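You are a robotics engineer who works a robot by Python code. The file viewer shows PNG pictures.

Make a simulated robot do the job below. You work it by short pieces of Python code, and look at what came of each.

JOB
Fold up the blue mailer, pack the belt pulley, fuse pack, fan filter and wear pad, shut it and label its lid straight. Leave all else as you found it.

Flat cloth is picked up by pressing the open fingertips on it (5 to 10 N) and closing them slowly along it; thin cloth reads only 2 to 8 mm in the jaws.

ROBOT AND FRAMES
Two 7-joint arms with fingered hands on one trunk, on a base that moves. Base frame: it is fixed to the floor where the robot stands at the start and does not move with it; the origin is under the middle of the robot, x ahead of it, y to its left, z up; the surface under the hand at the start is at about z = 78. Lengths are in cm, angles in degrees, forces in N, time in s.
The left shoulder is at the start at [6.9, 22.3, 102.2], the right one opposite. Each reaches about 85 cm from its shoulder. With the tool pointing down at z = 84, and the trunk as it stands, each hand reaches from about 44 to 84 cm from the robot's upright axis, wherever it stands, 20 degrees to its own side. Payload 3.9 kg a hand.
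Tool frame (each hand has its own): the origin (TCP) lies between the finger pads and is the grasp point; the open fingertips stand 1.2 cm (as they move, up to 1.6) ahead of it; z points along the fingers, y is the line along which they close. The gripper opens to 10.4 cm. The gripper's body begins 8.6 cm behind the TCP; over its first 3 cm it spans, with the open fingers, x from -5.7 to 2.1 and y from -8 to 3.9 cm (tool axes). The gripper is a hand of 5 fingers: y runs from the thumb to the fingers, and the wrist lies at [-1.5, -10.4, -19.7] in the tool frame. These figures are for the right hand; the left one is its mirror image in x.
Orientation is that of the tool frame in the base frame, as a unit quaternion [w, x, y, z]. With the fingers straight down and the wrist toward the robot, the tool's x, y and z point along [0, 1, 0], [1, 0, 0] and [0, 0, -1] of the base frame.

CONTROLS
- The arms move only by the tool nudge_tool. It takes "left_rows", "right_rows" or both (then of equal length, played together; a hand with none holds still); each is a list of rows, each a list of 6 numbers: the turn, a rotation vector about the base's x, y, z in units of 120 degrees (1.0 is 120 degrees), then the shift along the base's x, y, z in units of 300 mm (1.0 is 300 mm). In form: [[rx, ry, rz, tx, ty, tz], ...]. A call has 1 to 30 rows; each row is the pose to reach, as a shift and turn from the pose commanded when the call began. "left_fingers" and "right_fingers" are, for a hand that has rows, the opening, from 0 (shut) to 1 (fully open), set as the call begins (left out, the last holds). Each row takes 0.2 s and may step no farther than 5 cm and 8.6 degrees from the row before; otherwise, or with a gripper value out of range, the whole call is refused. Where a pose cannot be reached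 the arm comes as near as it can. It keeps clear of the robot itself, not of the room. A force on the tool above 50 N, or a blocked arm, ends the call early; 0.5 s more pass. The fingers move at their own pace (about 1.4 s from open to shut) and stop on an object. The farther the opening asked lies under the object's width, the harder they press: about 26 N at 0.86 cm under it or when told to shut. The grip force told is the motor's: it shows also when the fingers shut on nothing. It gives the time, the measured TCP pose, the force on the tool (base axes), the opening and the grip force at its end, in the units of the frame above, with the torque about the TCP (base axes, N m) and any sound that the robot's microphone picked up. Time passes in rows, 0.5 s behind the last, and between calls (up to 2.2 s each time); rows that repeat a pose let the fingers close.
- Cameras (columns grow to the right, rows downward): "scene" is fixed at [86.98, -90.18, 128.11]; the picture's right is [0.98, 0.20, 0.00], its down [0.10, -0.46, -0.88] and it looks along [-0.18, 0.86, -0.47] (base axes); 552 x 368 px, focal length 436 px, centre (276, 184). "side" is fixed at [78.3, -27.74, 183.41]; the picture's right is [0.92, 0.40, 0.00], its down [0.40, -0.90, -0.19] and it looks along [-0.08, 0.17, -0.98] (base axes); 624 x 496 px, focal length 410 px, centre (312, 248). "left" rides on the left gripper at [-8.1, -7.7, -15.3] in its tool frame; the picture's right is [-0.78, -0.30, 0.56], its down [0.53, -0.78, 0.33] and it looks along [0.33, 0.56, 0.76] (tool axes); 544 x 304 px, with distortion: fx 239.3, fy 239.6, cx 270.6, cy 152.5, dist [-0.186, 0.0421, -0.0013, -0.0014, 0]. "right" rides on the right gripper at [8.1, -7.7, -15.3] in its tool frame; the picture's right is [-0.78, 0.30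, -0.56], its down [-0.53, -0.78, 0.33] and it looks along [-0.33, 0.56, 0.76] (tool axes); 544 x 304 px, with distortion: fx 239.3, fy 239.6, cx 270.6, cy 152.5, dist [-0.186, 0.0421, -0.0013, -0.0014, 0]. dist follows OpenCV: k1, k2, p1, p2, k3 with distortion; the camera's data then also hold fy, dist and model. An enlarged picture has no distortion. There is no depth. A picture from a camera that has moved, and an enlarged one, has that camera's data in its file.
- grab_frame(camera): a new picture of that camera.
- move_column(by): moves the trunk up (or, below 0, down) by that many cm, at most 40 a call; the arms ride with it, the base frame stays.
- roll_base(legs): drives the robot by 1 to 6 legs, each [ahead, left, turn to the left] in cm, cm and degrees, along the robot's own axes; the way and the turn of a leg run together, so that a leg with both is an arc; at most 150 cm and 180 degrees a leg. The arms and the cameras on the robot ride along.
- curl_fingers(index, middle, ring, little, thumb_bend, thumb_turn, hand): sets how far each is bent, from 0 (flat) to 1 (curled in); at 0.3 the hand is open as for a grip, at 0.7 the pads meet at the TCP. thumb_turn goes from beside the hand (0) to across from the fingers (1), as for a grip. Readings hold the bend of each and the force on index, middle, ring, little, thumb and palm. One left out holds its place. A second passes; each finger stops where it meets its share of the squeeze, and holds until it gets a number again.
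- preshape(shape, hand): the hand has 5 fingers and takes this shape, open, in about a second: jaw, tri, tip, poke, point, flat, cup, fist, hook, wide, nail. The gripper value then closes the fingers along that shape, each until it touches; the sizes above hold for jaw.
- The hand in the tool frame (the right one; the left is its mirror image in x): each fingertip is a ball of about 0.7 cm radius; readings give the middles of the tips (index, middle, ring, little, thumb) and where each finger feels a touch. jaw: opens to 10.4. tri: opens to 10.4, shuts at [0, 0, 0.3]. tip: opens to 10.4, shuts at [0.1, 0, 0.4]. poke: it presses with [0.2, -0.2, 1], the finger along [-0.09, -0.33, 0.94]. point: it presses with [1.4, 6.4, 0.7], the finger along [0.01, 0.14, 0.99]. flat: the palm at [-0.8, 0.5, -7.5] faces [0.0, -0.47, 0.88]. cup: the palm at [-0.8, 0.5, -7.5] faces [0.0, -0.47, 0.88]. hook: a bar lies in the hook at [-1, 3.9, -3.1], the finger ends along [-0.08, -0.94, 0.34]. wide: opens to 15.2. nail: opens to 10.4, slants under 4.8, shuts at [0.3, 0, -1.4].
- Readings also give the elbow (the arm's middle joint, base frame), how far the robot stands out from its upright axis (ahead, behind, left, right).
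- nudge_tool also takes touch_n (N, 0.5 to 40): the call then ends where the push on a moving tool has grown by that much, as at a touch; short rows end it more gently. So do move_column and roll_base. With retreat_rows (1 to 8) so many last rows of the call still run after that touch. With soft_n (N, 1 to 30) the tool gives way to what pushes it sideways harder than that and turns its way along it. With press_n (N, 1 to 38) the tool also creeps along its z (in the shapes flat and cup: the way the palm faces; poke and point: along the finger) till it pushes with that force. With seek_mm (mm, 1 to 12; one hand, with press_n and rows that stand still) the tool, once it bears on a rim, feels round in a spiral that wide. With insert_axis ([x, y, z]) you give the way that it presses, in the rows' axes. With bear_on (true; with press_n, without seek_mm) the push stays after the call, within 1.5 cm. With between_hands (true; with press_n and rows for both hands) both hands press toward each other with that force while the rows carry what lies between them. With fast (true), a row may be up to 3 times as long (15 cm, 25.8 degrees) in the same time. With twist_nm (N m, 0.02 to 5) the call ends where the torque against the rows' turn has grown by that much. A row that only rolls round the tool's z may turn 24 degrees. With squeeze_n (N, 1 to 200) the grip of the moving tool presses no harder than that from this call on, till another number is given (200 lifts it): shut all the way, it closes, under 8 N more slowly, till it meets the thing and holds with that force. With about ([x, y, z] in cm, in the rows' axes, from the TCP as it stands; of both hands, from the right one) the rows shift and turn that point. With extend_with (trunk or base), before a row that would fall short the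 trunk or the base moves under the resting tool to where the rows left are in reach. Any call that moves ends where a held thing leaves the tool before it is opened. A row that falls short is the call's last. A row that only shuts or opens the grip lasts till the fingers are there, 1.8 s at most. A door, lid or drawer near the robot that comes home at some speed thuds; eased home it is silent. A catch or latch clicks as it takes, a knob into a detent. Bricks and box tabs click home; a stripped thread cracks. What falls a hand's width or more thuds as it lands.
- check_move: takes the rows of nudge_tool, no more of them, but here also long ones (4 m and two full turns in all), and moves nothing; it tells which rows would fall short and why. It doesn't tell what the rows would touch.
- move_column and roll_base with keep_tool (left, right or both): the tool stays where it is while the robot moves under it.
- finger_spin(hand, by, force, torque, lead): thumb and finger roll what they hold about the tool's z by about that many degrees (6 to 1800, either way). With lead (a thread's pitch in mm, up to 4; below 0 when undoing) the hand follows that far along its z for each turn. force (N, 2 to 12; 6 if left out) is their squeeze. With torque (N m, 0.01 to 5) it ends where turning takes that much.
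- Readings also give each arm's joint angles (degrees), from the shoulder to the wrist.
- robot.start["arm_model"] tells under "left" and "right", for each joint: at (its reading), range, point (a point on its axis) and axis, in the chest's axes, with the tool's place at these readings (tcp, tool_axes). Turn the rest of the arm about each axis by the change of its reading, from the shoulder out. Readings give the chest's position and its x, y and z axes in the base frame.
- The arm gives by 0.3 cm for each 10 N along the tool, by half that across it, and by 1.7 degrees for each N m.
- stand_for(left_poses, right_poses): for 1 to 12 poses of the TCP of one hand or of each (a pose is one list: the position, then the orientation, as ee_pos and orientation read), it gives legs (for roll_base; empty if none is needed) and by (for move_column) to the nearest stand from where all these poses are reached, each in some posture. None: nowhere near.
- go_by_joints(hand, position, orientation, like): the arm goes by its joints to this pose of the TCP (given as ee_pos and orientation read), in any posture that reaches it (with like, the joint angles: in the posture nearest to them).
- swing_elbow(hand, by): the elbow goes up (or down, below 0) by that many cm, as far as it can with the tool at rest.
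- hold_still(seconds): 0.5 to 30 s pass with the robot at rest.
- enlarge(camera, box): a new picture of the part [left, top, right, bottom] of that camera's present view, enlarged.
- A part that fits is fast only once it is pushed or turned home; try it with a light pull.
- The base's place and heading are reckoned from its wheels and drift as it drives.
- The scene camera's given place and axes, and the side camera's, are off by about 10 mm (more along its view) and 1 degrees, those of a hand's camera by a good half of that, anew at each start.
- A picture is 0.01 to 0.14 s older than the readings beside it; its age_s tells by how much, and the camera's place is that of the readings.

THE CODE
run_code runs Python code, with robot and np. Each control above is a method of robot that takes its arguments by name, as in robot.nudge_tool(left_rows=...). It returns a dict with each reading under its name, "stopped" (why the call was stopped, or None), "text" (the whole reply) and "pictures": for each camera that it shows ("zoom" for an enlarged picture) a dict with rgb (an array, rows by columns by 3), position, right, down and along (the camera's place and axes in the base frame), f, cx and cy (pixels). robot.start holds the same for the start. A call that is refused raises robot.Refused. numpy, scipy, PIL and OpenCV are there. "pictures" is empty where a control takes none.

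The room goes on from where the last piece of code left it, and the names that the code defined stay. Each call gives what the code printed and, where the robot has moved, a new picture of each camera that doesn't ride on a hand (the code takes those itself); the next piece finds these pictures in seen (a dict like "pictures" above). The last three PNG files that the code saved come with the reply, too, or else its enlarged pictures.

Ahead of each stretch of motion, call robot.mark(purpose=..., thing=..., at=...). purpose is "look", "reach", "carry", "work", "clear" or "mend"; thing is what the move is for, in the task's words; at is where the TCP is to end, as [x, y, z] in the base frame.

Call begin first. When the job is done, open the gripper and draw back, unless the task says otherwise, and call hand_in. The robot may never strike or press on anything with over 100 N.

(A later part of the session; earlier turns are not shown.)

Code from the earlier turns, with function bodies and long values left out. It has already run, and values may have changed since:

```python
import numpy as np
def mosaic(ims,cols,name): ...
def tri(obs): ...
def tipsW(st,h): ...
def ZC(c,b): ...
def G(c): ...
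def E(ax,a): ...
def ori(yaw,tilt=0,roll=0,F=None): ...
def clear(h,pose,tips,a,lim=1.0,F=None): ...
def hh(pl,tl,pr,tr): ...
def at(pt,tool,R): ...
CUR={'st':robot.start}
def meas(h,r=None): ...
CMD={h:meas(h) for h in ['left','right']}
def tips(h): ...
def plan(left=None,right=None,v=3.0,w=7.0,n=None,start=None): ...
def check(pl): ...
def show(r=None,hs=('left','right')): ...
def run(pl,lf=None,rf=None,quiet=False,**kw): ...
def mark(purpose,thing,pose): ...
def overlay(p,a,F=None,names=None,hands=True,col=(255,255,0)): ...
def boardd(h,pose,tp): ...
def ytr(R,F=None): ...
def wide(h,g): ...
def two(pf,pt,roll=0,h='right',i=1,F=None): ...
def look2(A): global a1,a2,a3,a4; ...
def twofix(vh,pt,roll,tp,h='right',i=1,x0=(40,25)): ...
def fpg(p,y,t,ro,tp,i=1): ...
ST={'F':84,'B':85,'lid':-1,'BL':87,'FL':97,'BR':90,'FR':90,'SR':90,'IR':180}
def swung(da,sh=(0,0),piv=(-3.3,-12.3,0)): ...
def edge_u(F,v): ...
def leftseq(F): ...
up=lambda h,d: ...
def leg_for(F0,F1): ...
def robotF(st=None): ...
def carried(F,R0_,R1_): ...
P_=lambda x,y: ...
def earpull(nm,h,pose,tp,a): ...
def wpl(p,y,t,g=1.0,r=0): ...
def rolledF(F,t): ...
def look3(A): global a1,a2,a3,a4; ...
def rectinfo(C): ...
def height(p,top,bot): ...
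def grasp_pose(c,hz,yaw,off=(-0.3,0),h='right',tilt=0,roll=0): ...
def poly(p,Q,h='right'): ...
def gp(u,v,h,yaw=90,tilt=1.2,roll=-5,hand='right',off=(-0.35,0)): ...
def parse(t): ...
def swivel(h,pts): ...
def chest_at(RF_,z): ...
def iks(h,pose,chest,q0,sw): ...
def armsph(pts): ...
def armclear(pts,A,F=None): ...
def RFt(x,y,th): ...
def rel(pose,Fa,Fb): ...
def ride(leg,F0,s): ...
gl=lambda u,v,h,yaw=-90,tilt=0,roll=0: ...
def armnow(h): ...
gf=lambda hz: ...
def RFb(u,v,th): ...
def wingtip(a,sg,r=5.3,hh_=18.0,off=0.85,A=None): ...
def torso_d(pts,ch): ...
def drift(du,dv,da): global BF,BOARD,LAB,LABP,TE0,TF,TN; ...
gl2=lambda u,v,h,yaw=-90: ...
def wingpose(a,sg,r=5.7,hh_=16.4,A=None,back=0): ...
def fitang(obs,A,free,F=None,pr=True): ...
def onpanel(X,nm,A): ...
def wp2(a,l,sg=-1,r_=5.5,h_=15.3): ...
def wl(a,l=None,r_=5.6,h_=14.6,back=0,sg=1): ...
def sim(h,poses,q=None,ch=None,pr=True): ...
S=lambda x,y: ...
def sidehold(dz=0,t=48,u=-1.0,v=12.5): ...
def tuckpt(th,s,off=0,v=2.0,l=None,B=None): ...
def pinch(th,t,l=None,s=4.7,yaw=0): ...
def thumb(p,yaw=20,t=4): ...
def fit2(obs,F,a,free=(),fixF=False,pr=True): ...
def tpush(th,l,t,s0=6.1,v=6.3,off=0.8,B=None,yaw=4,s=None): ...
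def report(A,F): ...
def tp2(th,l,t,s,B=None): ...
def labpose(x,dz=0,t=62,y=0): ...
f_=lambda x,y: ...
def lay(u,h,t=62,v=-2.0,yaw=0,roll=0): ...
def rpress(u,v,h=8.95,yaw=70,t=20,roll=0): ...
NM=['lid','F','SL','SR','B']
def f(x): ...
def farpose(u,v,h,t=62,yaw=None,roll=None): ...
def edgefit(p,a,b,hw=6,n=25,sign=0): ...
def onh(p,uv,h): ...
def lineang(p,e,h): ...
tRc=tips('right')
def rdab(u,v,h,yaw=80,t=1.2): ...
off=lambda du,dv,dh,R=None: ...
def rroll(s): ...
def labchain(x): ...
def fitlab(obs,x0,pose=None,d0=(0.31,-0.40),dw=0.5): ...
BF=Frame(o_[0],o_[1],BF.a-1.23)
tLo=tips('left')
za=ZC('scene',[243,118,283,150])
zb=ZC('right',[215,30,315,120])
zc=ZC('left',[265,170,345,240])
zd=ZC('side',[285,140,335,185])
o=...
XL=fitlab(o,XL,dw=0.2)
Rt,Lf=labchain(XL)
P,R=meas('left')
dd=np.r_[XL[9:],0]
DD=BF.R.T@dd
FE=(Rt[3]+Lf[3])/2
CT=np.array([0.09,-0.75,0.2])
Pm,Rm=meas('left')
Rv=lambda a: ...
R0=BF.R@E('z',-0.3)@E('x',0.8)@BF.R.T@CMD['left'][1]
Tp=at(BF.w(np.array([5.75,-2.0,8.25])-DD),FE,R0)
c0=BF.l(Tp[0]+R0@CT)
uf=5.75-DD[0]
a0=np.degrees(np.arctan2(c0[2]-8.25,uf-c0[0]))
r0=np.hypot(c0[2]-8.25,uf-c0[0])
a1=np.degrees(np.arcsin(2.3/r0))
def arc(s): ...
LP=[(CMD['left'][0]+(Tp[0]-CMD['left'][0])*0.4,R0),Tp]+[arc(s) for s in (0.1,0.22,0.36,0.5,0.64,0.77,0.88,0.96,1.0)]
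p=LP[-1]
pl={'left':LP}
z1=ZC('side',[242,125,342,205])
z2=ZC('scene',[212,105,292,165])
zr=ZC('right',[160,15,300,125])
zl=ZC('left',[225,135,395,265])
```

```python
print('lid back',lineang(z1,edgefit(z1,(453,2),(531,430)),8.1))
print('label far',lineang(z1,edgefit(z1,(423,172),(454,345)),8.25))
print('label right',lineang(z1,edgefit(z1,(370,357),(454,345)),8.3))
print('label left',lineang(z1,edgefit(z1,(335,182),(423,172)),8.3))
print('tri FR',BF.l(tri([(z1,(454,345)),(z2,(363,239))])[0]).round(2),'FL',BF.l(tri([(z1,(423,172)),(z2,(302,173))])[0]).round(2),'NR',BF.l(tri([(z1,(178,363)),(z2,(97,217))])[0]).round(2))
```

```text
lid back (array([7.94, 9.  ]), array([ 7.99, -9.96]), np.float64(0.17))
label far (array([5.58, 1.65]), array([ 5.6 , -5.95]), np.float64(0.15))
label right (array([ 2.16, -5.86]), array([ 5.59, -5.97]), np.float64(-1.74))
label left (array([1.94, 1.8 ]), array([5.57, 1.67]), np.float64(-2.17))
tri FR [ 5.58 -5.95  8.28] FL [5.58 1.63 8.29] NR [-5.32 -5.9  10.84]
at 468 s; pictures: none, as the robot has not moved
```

```python
U1,V1=3.5,-1.95
Pa=rdab(U1,V1,10.3,t=-0.8); Pb=rdab(U1,V1,8.25,t=-0.8)
RP=plan(right=[rdab(3.5,-7.0,12.2,yaw=77,t=-0.5),Pa],v=2.6)['right']
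RP=RP+[rdab(U1,V1,h,t=-0.8) for h in (9.5,8.9,8.5,8.25,8.25,8.25,8.25)]
print(min(hh(meas('left'),tLo,b,tRc)[0] for b in RP))
mark('work','label',Pb)
r=run({'right':RP})
print([BF.l(t_).round(2).tolist() for t_ in tipsW(CUR['st'],'right')]); show(r,('left',))
z2=ZC('scene',[212,105,292,165]); zr=ZC('right',[100,40,360,230]); zl=ZC('left',[225,135,395,265]); z1=ZC('side',[242,125,342,205])
mosaic([z1['rgb'],z2['rgb'],zr['rgb'],zl['rgb']],2,'a.png')
```

```text
4.2
  >> left_mean force: [0.16, -0.01, 0.35] | right_mean force: [0.1, -0.06, 11.5] | right_touch: [[0.87, 1.73, 1.17], [-1.29, 1.6, 1.22], -, -, [0.35, -2.13, 1.14]] | right joints allow a turn about the tool's z of: [180.0, -50.0]
t 471.6 stopped: None {}
  right tcp(box) [ 3.3  -1.77  9.29] err [-0.07  0.16  0.68] 0.7 F(box) [-0.8 -0.9 13.4] ff [3.9, 1.7, 0.1, 0.1, 7.6, 0.1] open 2.1 q [88, 25, -86, 74, 100, -56, -30]
[[3.05, 0.04, 8.92], [4.62, -0.17, 8.91], [6.39, -0.41, 9.29], [7.9, -0.48, 10.54], [3.01, -3.62, 8.98]]
t 471.6 stopped: None {}
  left tcp(box) [-4.1  -2.21 11.26] err [-0.08 -0.15  0.03] 0.2 F(box) [-0.8 -0.9  0.5] ff [0.1, 0.0, 0.0, 0.0, 0.0, 0.0] open 1.43 q [56, 17, -86, 115, 146, 92, -102]
at 472 s; pictures: scene, side, a.png
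```

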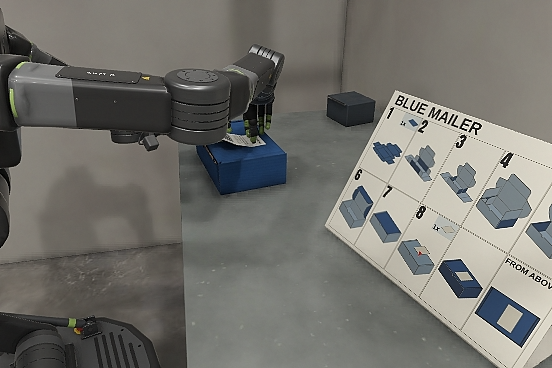

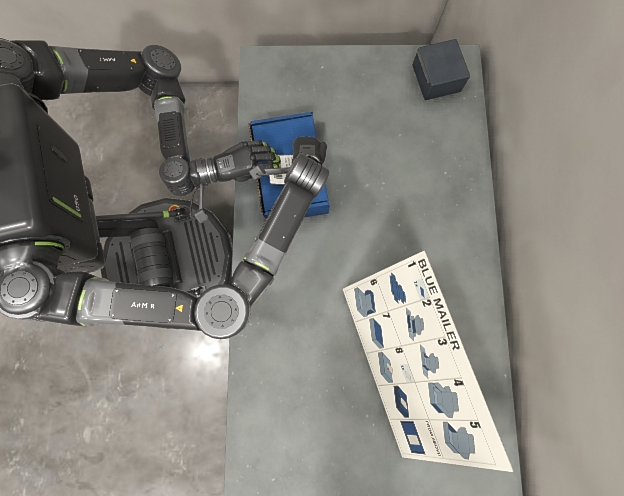

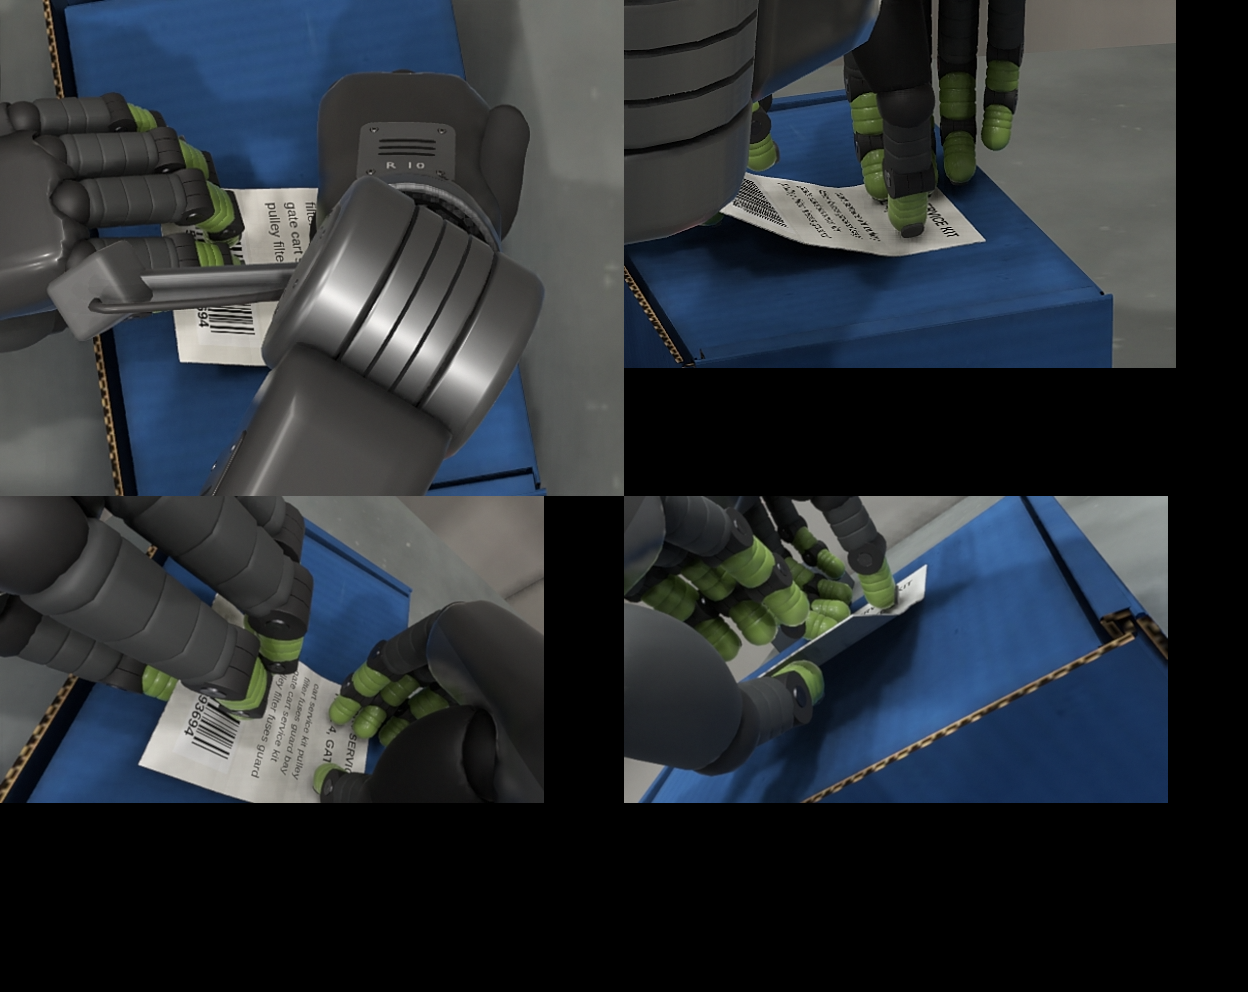

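```python
P0,R0l=CMD['left']; off=lambda du,dv,dh,R=None:(P0+BF.R@[du,dv,dh],R0l if R is None else R)
LP=[off(-0.3,0,-0.05),off(-0.75,0,-0.12),off(-1.25,0,-0.18),off(-1.75,0,-0.2),off(-2.25,0,-0.15),off(-2.75,0,-0.05),off(-3.2,0,0.15)]
mark('clear','label',LP[-1])
r=run({'left':LP},touch_n=2.0); show(r,('right',))
z2=ZC('scene',[212,105,292,165]); zr=ZC('right',[100,40,360,230]); zl=ZC('left',[225,135,395,265]); z1=ZC('side',[242,125,342,205])
mosaic([z1['rgb'],z2['rgb'],zr['rgb'],zl['rgb']],2,'a.png')
```

```text
>> right_touch: [[0.95, 1.47, 1.1], [-1.29, 1.48, 0.97], -, -, -] | left joints allow a turn about the tool's z of: [40.0, -70.0]
t 474.4 stopped: None {}
  left tcp(box) [-7.22 -1.93 11.21] err [-0.    0.13 -0.17] 0.4 F(box) [ 0.5 -0.1  0.1] ff [0.0, 0.0, 0.0, 0.1, 0.0, 0.0] open 1.43 q [51, 17, -85, 120, 141, 95, -106]
t 474.4 stopped: None {}
  right tcp(box) [ 3.26 -1.72  9.25] err [-0.1   0.21  0.64] 0.8 F(box) [-0.1  3.6  9.6] ff [4.9, 4.7, 0.0, 0.0, 0.0, 0.1] open 2.23 q [88, 25, -86, 74, 100, -56, -30]
at 474 s; pictures: scene, side, a.png
```

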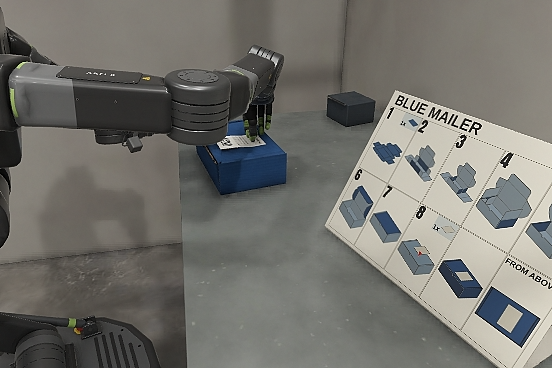

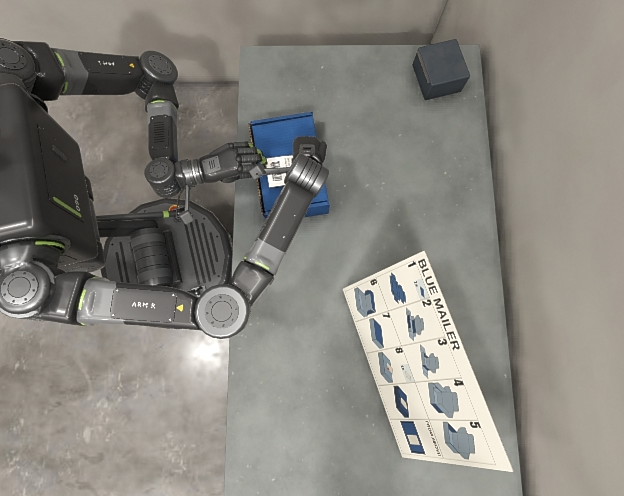

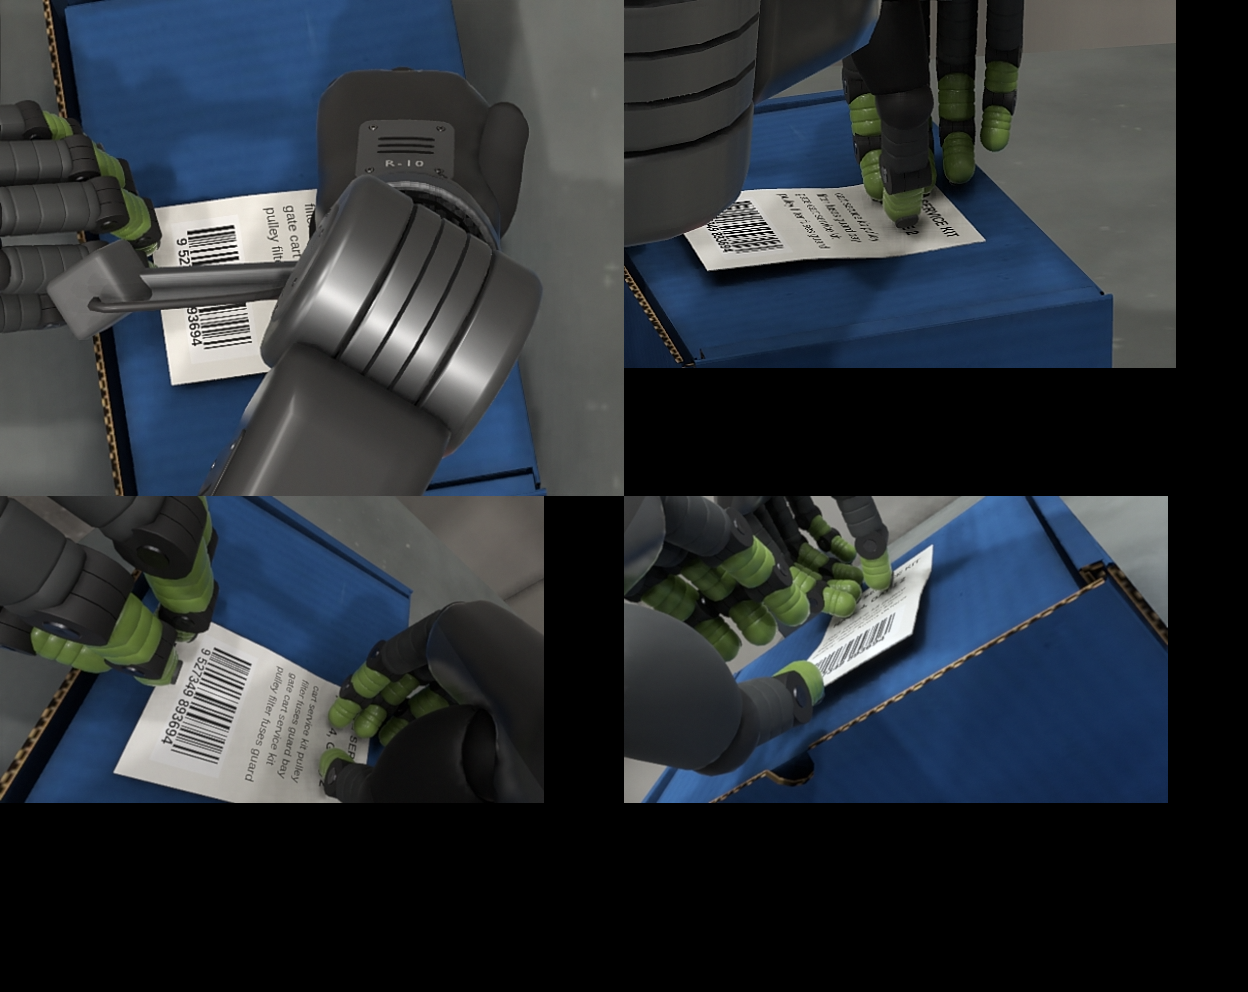

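```python
print(tips('right').round(2).tolist(),CUR['st']['right_bend'])
print('NR',BF.l(tri([(z1,(172,385)),(z2,(83,270))])[0]).round(2))
def fdab(u,v,h,yaw=80,t=-3.5): return at(BF.w([u,v,h]),(tRc[0]+tRc[1])/2,ori(yaw,t,0))
Pc,Rc=CMD['right']; f0=BF.l(Pc+Rc@((tRc[0]+tRc[1])/2)); print('fingers cmd',f0.round(2))
V2=-1.9; HP=8.15
RP=[fdab(f0[0],f0[1],8.9,t=-1.2),fdab(f0[0]-0.2,f0[1]-0.1,9.7,t=-1.8),fdab(2.6,-0.7,10.3,t=-2.5),fdab(1.2,-1.4,10.4,t=-3.2),fdab(0.1,V2,10.0),fdab(0.0,V2,9.3),fdab(0.0,V2,8.7),fdab(0.0,V2,8.3)]+[fdab(0.0,V2,HP)]*4
RP+=[fdab(0.0,V2,8.8),fdab(-0.2,V2,9.6),fdab(-1.3,V2,10.2),fdab(-2.7,V2,10.3),fdab(-3.7,V2,9.9),fdab(-3.8,V2,9.3),fdab(-3.8,V2,8.7),fdab(-3.8,V2,8.3)]+[fdab(-3.8,V2,HP)]*4
Pl,Rl=CMD['left']
LP=plan(left=[(BF.w([-7.6,2.5,14.3]),Rl),(BF.w([-4.5,12,17]),ori(6,50,2)),(BF.w([-1.5,18.5,18]),ori(10,50,0))],v=2.6)['left']; print(len(LP),len(RP)); LP+=[LP[-1]]*(len(RP)-len(LP))
for a,b in list(zip(LP,RP))[::2]: print(BF.l(a[0]).round(1),BF.l(b[0]).round(1),min([v[1] for v in clear('left',a,tLo,ST,lim=9).values()]+[9]),hh(a,tLo,b,tRc))
sim('left',LP[:14:3]); sim('right',[RP[9],RP[-1]])
pl={'left':LP,'right':RP}; check(pl)
```

```text
[[0.58, 1.44, 0.22], [-1.04, 1.69, 0.28], [-2.81, 1.88, 0.0], [-4.31, 2.07, -1.25], [0.15, -1.03, 0.03]] [0.66, 0.63, 0.61, 0.61, 0.64, 1.0]
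NR [-5.89 -5.92  8.72]
fingers cmd [ 3.93 -0.12  8.18]
11 24
[-7.4 -1.4 11.9] [ 3.4 -1.9  9.3] 1.81 (6.5, 'index1', 'cam')
[-7.6  2.6 14.3] [ 2.  -2.5 10.8] 4.28 (6.7, 'index3', 'index1')
[-6.5  6.9 15.8] [-0.5 -3.7 10.5] 5.71 (6.3, 'index3', 'index1')
[-4.8 11.4 16.9] [-0.6 -3.7  9.2] 6.65 (9.7, 'index3', 'index1')
[-2.9 15.7 17.6] [-0.6 -3.7  8.7] 7.87 (12.8, 'cam', 'cam')
[-1.5 18.5 18. ] [-0.6 -3.7  8.7] 9 (13.8, 'cam', 'cam')
[-1.5 18.5 18. ] [-0.6 -3.7  9.3] 9 (13.9, 'cam', 'cam')
[-1.5 18.5 18. ] [-1.9 -3.7 10.7] 9 (13.8, 'cam', 'cam')
[-1.5 18.5 18. ] [-4.3 -3.7 10.4] 9 (11.9, 'cam', 'palm')
[-1.5 18.5 18. ] [-4.4 -3.7  9.2] 9 (12.1, 'cam', 'palm')
[-1.5 18.5 18. ] [-4.4 -3.7  8.7] 9 (12.3, 'cam', 'palm')
[-1.5 18.5 18. ] [-4.4 -3.7  8.7] 9 (12.3, 'cam', 'palm')
    [-7.4 -1.4 11.9] [52, 19, -84, 121, 143, 94, -106] e 0.0 sw 58 d 35 torso 11
    [-7.1  4.7 15.1] [54, 30, -80, 130, 149, 92, -107] e 0.0 sw 63 d 30 torso 11
    [-4.8 11.4 16.9] [49, 40, -67, 131, 153, 80, -108] e 0.0 sw 63 d 30 torso 14
    [-1.9 17.8 17.9] [44, 45, -54, 128, 158, 71, -108] e 0.0 sw 62 d 32 torso 18
    [-1.5 18.5 18. ] [40, 43, -49, 127, 159, 69, -112] e 0.0 sw 58 d 32 torso 18
    [-0.6 -3.7  8.7] [89, 29, -88, 84, 97, -57, -23] e 0.0 sw 87 d 50 torso 27
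    [-4.4 -3.7  8.7] [89, 33, -90, 94, 93, -55, -15] e 0.0 sw 88 d 46 torso 27
check: every row is in reach
left fingertips at the last pose, as now bent (base frame): [[44.4, 23.9, 96.8], [43.2, 25.1, 96.8], [41.9, 26.0, 97.0], [40.2, 26.6, 98.0], [42.6, 22.9, 94.6]]
right fingertips at the last pose, as now bent (base frame): [[52.1, 4.5, 86.3], [53.5, 5.5, 86.3], [55.0, 6.4, 86.6], [56.2, 7.3, 87.8], [53.5, 2.6, 86.7]]
at 474 s; pictures: scene, side
```

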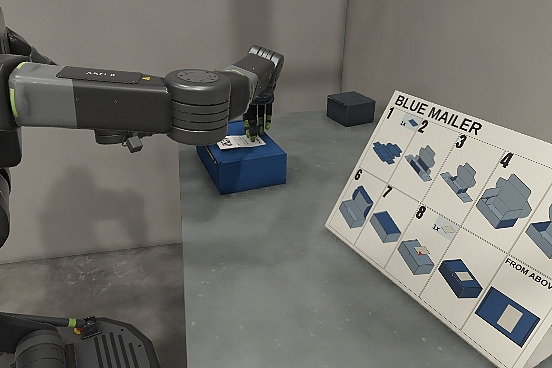

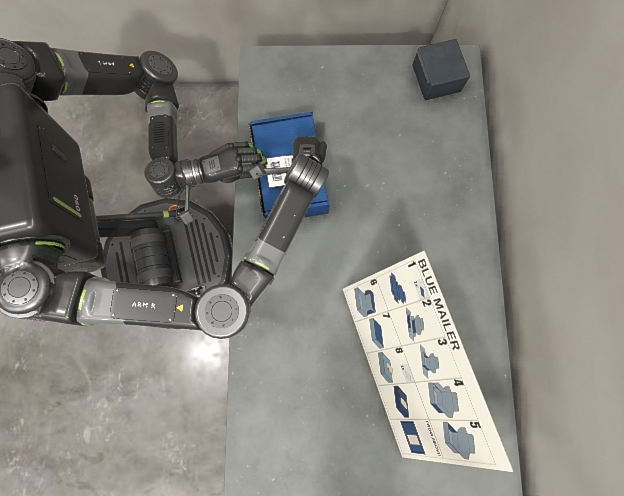

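```python
LP=plan(left=[(BF.w([-7.6,2.5,14.3]),ori(4,52,3)),(BF.w([-4.5,12,17]),ori(4,58,1)),(BF.w([-1.5,18.5,18]),ori(4,62,0))],v=2.6)['left']; LP+=[LP[-1]]*(len(RP)-len(LP))
print(min(hh(a,tLo,b,tRc)[0] for a,b in zip(LP,RP)),min(min([v[1] for v in clear('left',a,tLo,ST,lim=9).values()]+[9]) for a in LP)); sim('left',[LP[5],LP[-1]])
pl={'left':LP,'right':RP}
mark('work','label',RP[-1])
r=run(pl)
print([BF.l(t_).round(2).tolist() for t_ in tipsW(CUR['st'],'right')])
z2=ZC('scene',[212,105,292,165]); zr=ZC('right',[140,80,400,270]); zl=G('left'); z1=ZC('side',[242,125,342,205])
mosaic([z1['rgb'],z2['rgb'],zr['rgb'],zl['rgb']],2,'a.png')
```

```text
5.8 1.8
    [-5.6  9.1 16.4] [54, 40, -80, 130, 143, 82, -98] e 0.0 sw 70 d 30 torso 13
    [-1.5 18.5 18. ] [56, 54, -76, 124, 139, 66, -82] e 0.0 sw 81 d 33 torso 19
  >> left_mean force: [0.07, -0.05, -0.17] | right_mean force: [-0.62, 0.11, 8.35] | right_touch: [[0.9, 1.93, 1.19], [-1.3, 1.6, 1.19], -, -, -] | left joints allow a turn about the tool's z of: [100.0, -130.0] | right joints allow a turn about the tool's z of: [180.0, -150.0]
t 480.0 stopped: None {}
  left tcp(box) [-1.42 18.46 18.06] err [ 0.08 -0.04  0.06] 0.2 F(box) [ 0.2 -0.2 -0.2] ff [0.0, 0.0, 0.0, 0.0, 0.1, 0.0] open 1.43 q [55, 54, -76, 124, 139, 66, -83]
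  right tcp(box) [-4.46 -3.6   9.1 ] err [-0.1   0.07  0.43] 0.8 F(box) [-0.5 -0.2  8.7] ff [3.9, 4.4, 0.0, 0.0, 0.1, 0.0] open 2.3 q [89, 34, -90, 95, 92, -54, -14]
[[-4.8, -1.75, 8.7], [-3.07, -1.97, 8.66], [-1.37, -2.24, 9.02], [0.15, -2.26, 10.27], [-4.78, -5.53, 8.86]]
at 480 s; pictures: scene, side, a.png
```

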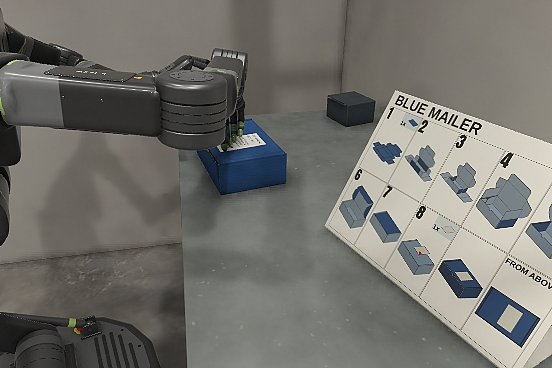

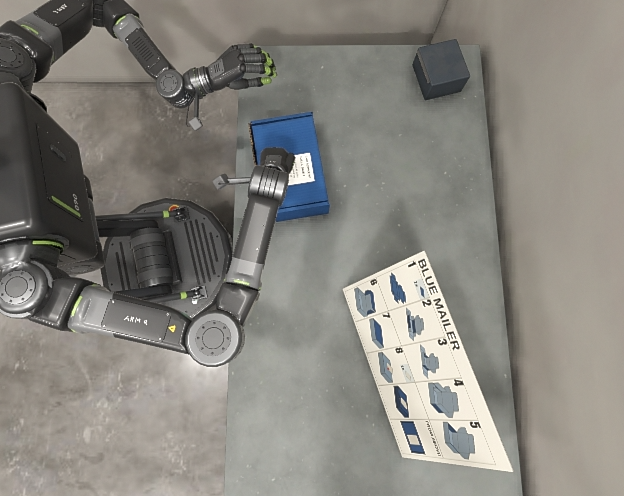

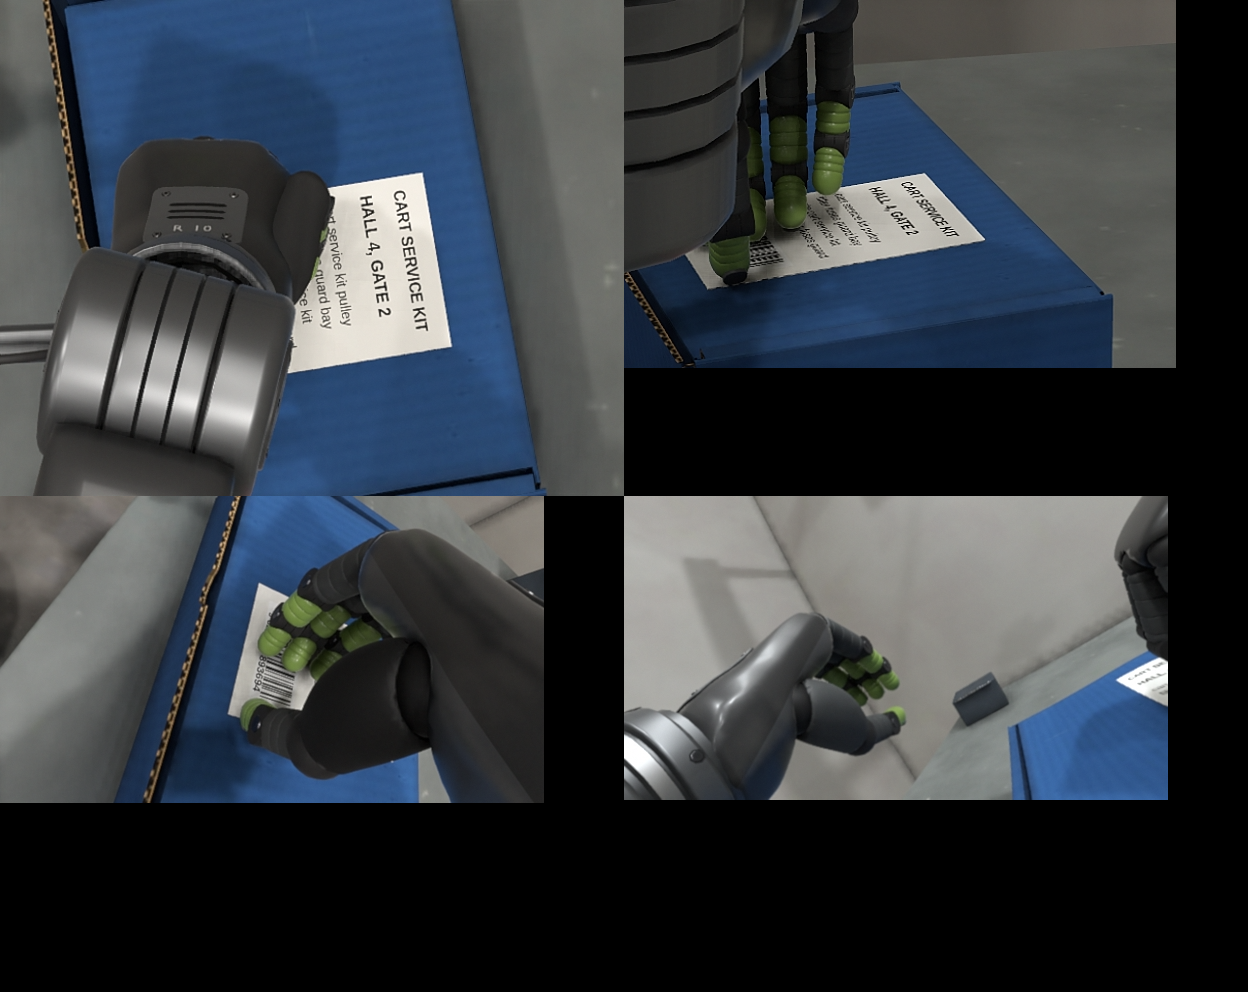

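```python
RP=[fdab(-3.8,V2,h) for h in (7.95,7.8,7.8,7.8,7.8,8.4,9.2)]
RE=(BF.w([-3.5,-17.5,15.0]),ori(66,3,0))
RP+=plan(right=[fdab(-3.8,-3.2,11.8,yaw=78,t=-2),RE],start={'right':RP[-1]},v=2.6)['right']
LE=(BF.w([-2.5,24,22]),ori(8,58,0))
LP=plan(left=[LE],n=8)['left']; LP+=[LP[-1]]*(len(RP)-len(LP))
tLw=wide('left',0.7)
print(min(hh(a,tLw,b,tRc)[0] for a,b in zip(LP,RP)),min(min([v[1] for v in clear('left',a,tLw,ST,lim=9).values()]+[9]) for a in LP)); sim('left',[LP[3],LP[-1]]); sim('right',RP[8::3])
mark('work','label',RP[2])
r=run({'left':LP,'right':RP},lf=0.7)
z2=ZC('scene',[212,105,292,165]); zr=G('right'); z1=ZC('side',[242,125,342,205]); z3=ZC('side',[230,100,386,224])
mosaic([z1['rgb'],z2['rgb'],zr['rgb'],z3['rgb']],2,'a.png')
```

```text
14.0 6.73
    [-2.  21.3 20. ] [57, 59, -74, 127, 146, 65, -84] e 0.0 sw 82 d 32 torso 19
    [-2.5 24.  22. ] [61, 64, -73, 129, 154, 65, -86] e 0.0 sw 84 d 31 torso 20
    [-4.4 -5.1 12.4] [92, 37, -88, 97, 95, -56, -13] e 0.0 sw 88 d 45 torso 27
    [ -4.2 -10.8  14.5] [92, 48, -86, 104, 96, -55, -11] e 0.0 sw 87 d 42 torso 28
    [ -3.5 -17.5  15. ] [91, 58, -85, 106, 98, -54, -14] e 0.0 sw 87 d 41 torso 29
  >> left joints allow a turn about the tool's z of: [40.0, -130.0] | right joints allow a turn about the tool's z of: [170.0, -160.0]
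t 484.3 stopped: None {}
  left tcp(box) [-2.45 23.62 22.  ] err [ 0.05 -0.38  0.  ] 0.2 F(box) [ 0.1 -0.4  0.5] ff [0.1, 0.0, 0.0, 0.0, 0.1, 0.0] open 10.38 q [59, 64, -71, 130, 153, 65, -87]
  right tcp(box) [ -3.44 -17.62  14.92] err [ 0.06 -0.12 -0.08] 0.3 F(box) [0.4 0.3 0.5] ff [0.0, 0.0, 0.0, 0.0, 0.0, 0.1] open 2.26 q [92, 59, -85, 107, 98, -53, -14]
at 484 s; pictures: scene, side, a.png
```

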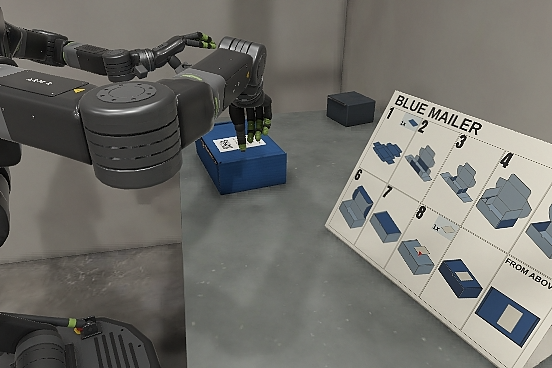

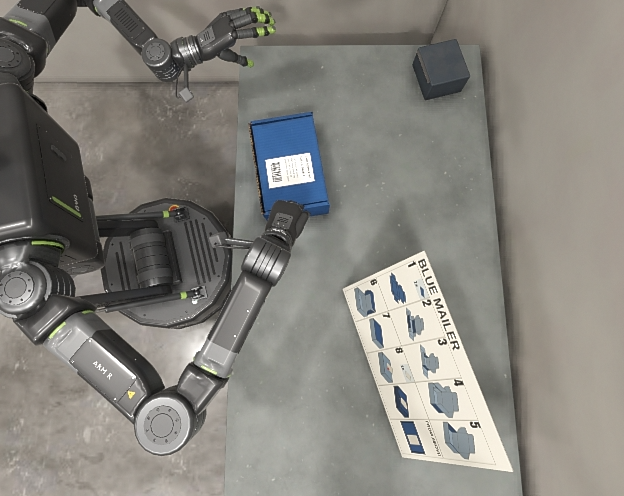

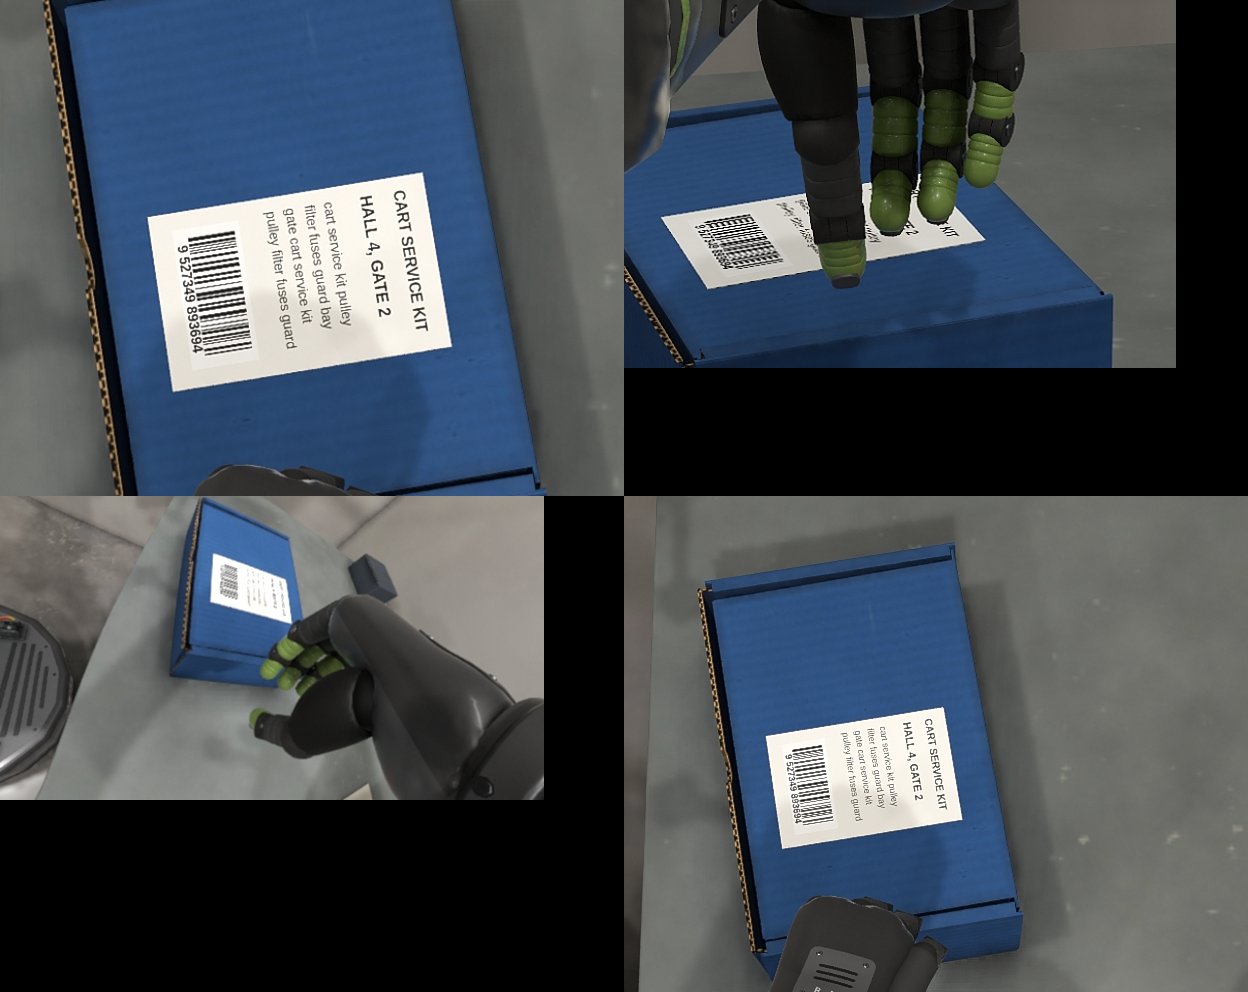

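```python
print('lid back',lineang(z1,edgefit(z1,(453,2),(535,450)),8.1))
C={'FL':(423,173),'FR':(452,347),'NR':(172,391),'NL':(148,217)}
for a,b in (('FL','FR'),('NR','FR'),('NL','FL'),('NL','NR')): print(a,b,lineang(z1,edgefit(z1,C[a],C[b]),8.15))
for k,uv in (('FR',(361,240)),('NR',(83,289)),('NL',(38,216))): print(k,BF.l(tri([(z1,C[k]),(z2,uv)])[0]).round(2))
za=ZC('scene',[195,125,255,195]); zb=ZC('right',[160,0,310,190]); zc=ZC('right',[195,45,265,125]); zd=ZC('side',[244,110,294,150])
mosaic([za['rgb'],zb['rgb'],zc['rgb'],zd['rgb']],2,'a.png')
```

```text
lid back (array([7.93, 9.  ]), array([  7.99, -10.82]), np.float64(0.17))
FL FR (array([5.53, 1.65]), array([ 5.49, -5.98]), np.float64(-0.3))
NR FR (array([-5.94, -5.99]), array([ 5.51, -5.94]), np.float64(0.23))
NL FL (array([-5.84,  1.62]), array([5.57, 1.7 ]), np.float64(0.39))
NL NR (array([-5.88,  1.61]), array([-5.93, -5.97]), np.float64(-0.34))
FR [ 5.48 -6.02  8.28]
NR [-5.95 -5.88  7.91]
NL [-5.84  1.67  8.  ]
at 484 s; pictures: a.png
```

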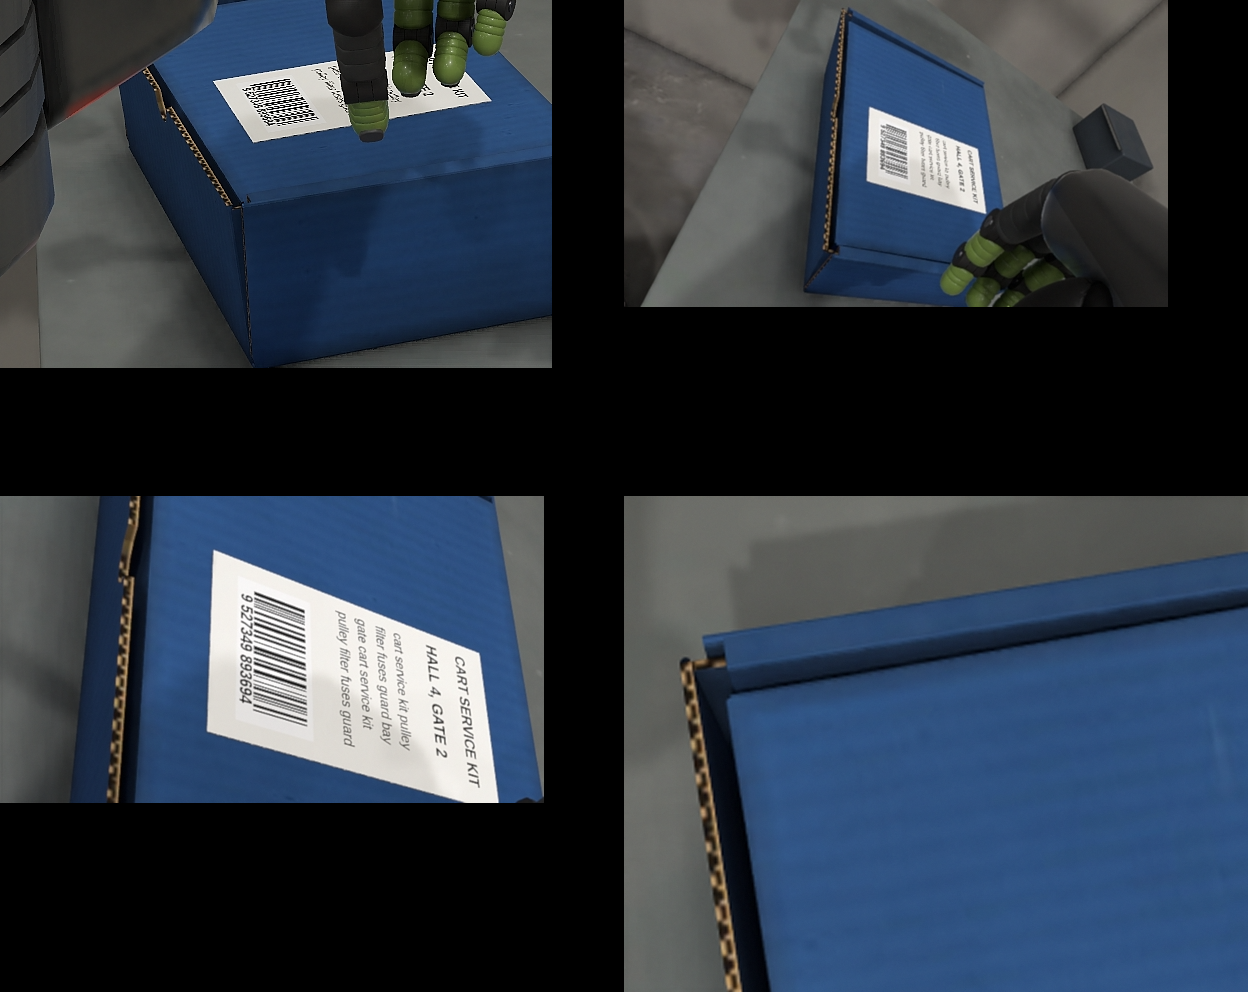

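```python
RE=(BF.w([-6,-26,23]),ori(55,10,0)); RP=plan(right=[RE],v=2.6)['right']; tRw=wide('right',0.7)
print(min(boardd('right',b,tRw) for b in RP),min(min([v[1] for v in clear('right',b,tRw,ST,lim=9).values()]+[9]) for b in RP)); sim('right',[RP[-1]])
mark('clear','label',RE)
r=run({'right':RP},rf=0.7)
z3=ZC('side',[230,100,386,224]); za=ZC('scene',[185,110,305,200]); zb=G('right'); z1=ZC('side',[242,125,342,205])
mosaic([z3['rgb'],za['rgb'],zb['rgb'],overlay(z3,ST,names=NM)],2,'a.png')
print('front wall top',lineang(z1,edgefit(z1,(52,10),(82,225),hw=3),8.0),'label',lineang(z1,edgefit(z1,C['NR'],C['FR']),8.15))
s0=robot.start['pictures']
mosaic([s0['side']['rgb'],G('side')['rgb'],s0['scene']['rgb'],G('scene')['rgb']],2,'b.png')
```

```text
19.6 6.98
    [ -6. -26.  23.] [97, 77, -79, 115, 104, -55, -11] e 0.0 sw 83 d 37 torso 29
  >> right joints allow a turn about the tool's z of: [180.0, -170.0]
t 486.1 stopped: None {}
  right tcp(box) [ -5.9 -26.2  22.9] err [ 0.1 -0.2 -0.1] 0.4 F(box) [ 0.8 -0.9  1. ] ff [0.0, 0.0, 0.0, 0.1, 0.0, 0.1] open 10.66 q [96, 78, -78, 116, 104, -55, -12]
front wall top (array([-8.57, 11.46]), array([-8.54,  1.77]), np.float64(0.18)) label (array([-5.94, -5.99]), array([ 5.51, -5.94]), np.float64(0.23))
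at 486 s; pictures: scene, side, a.png, b.png
```

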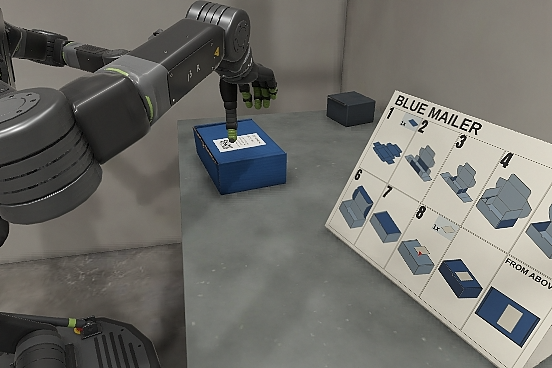

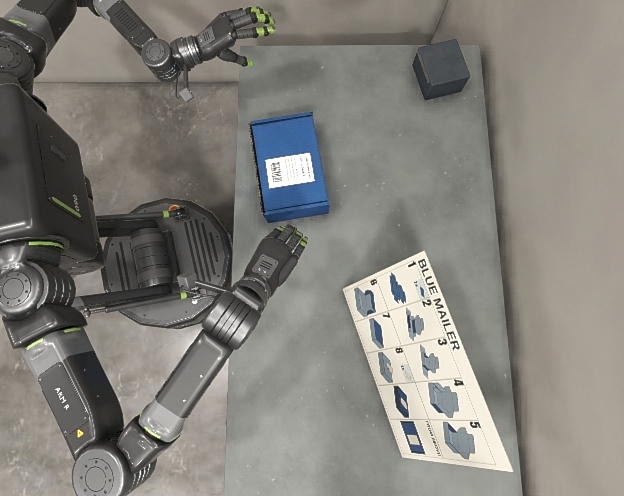

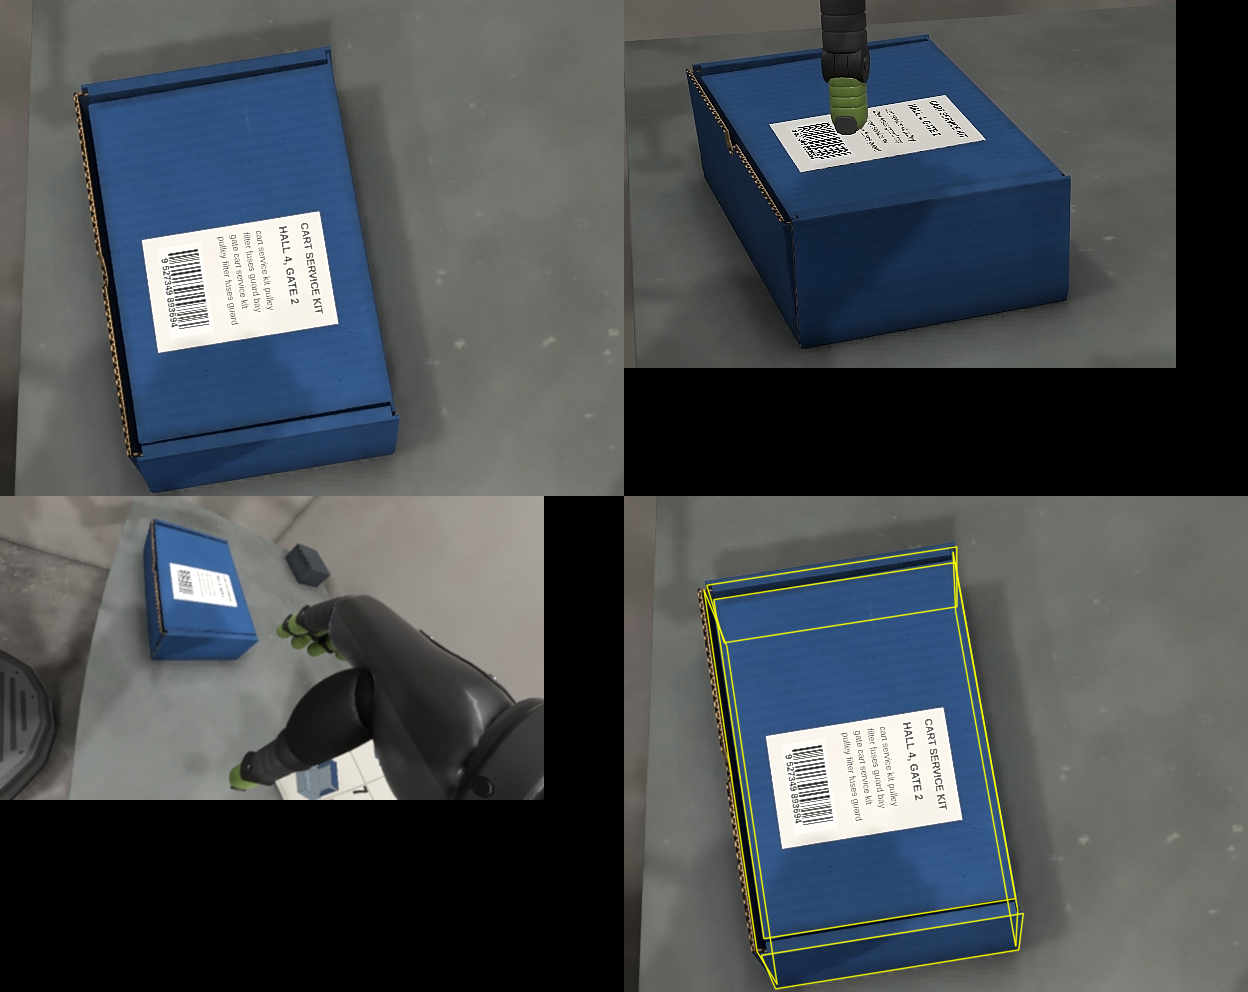

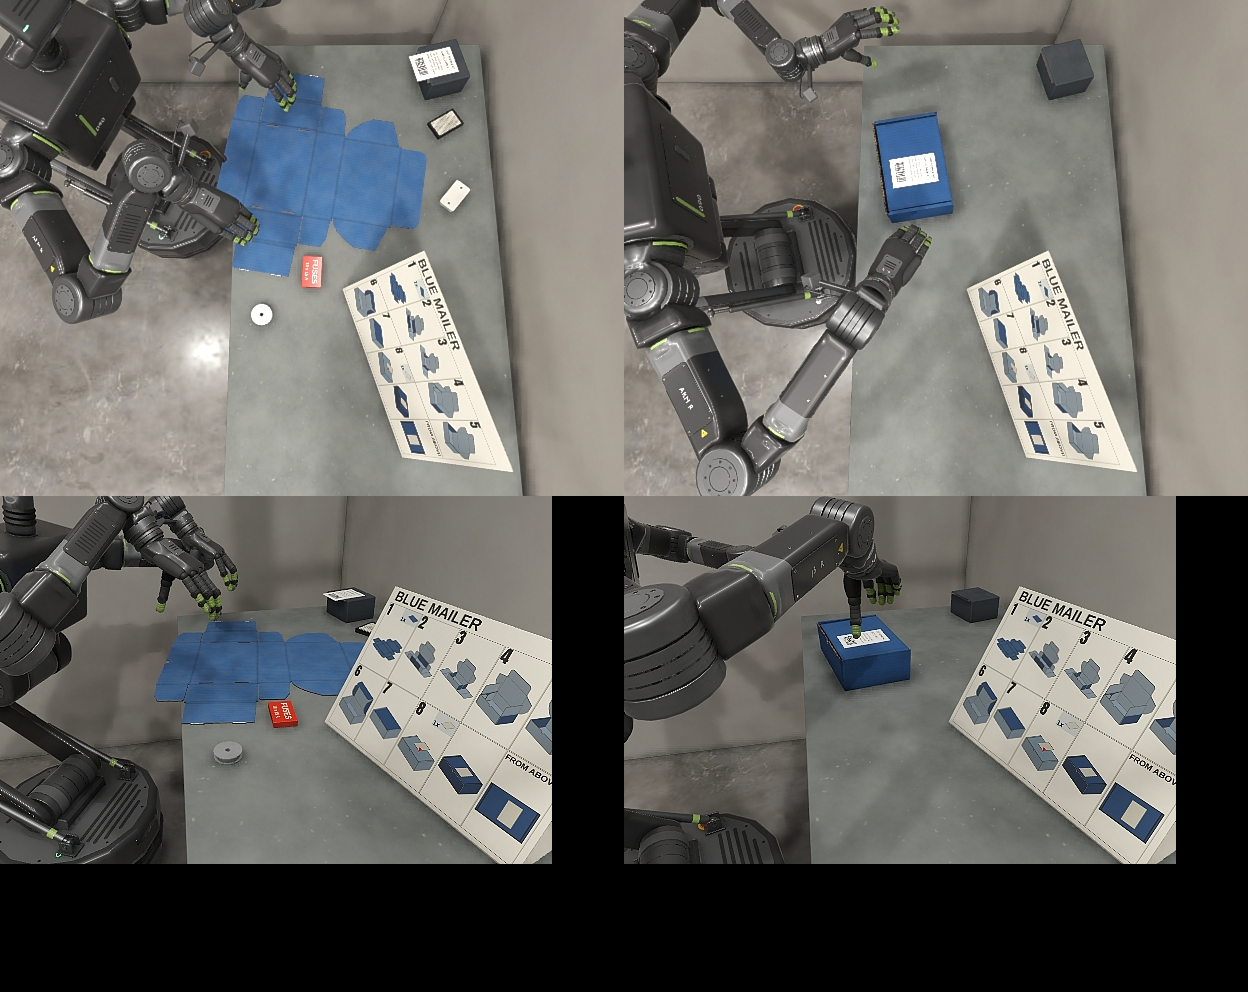

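Request:
hand_in()

```text
Handed in.
```

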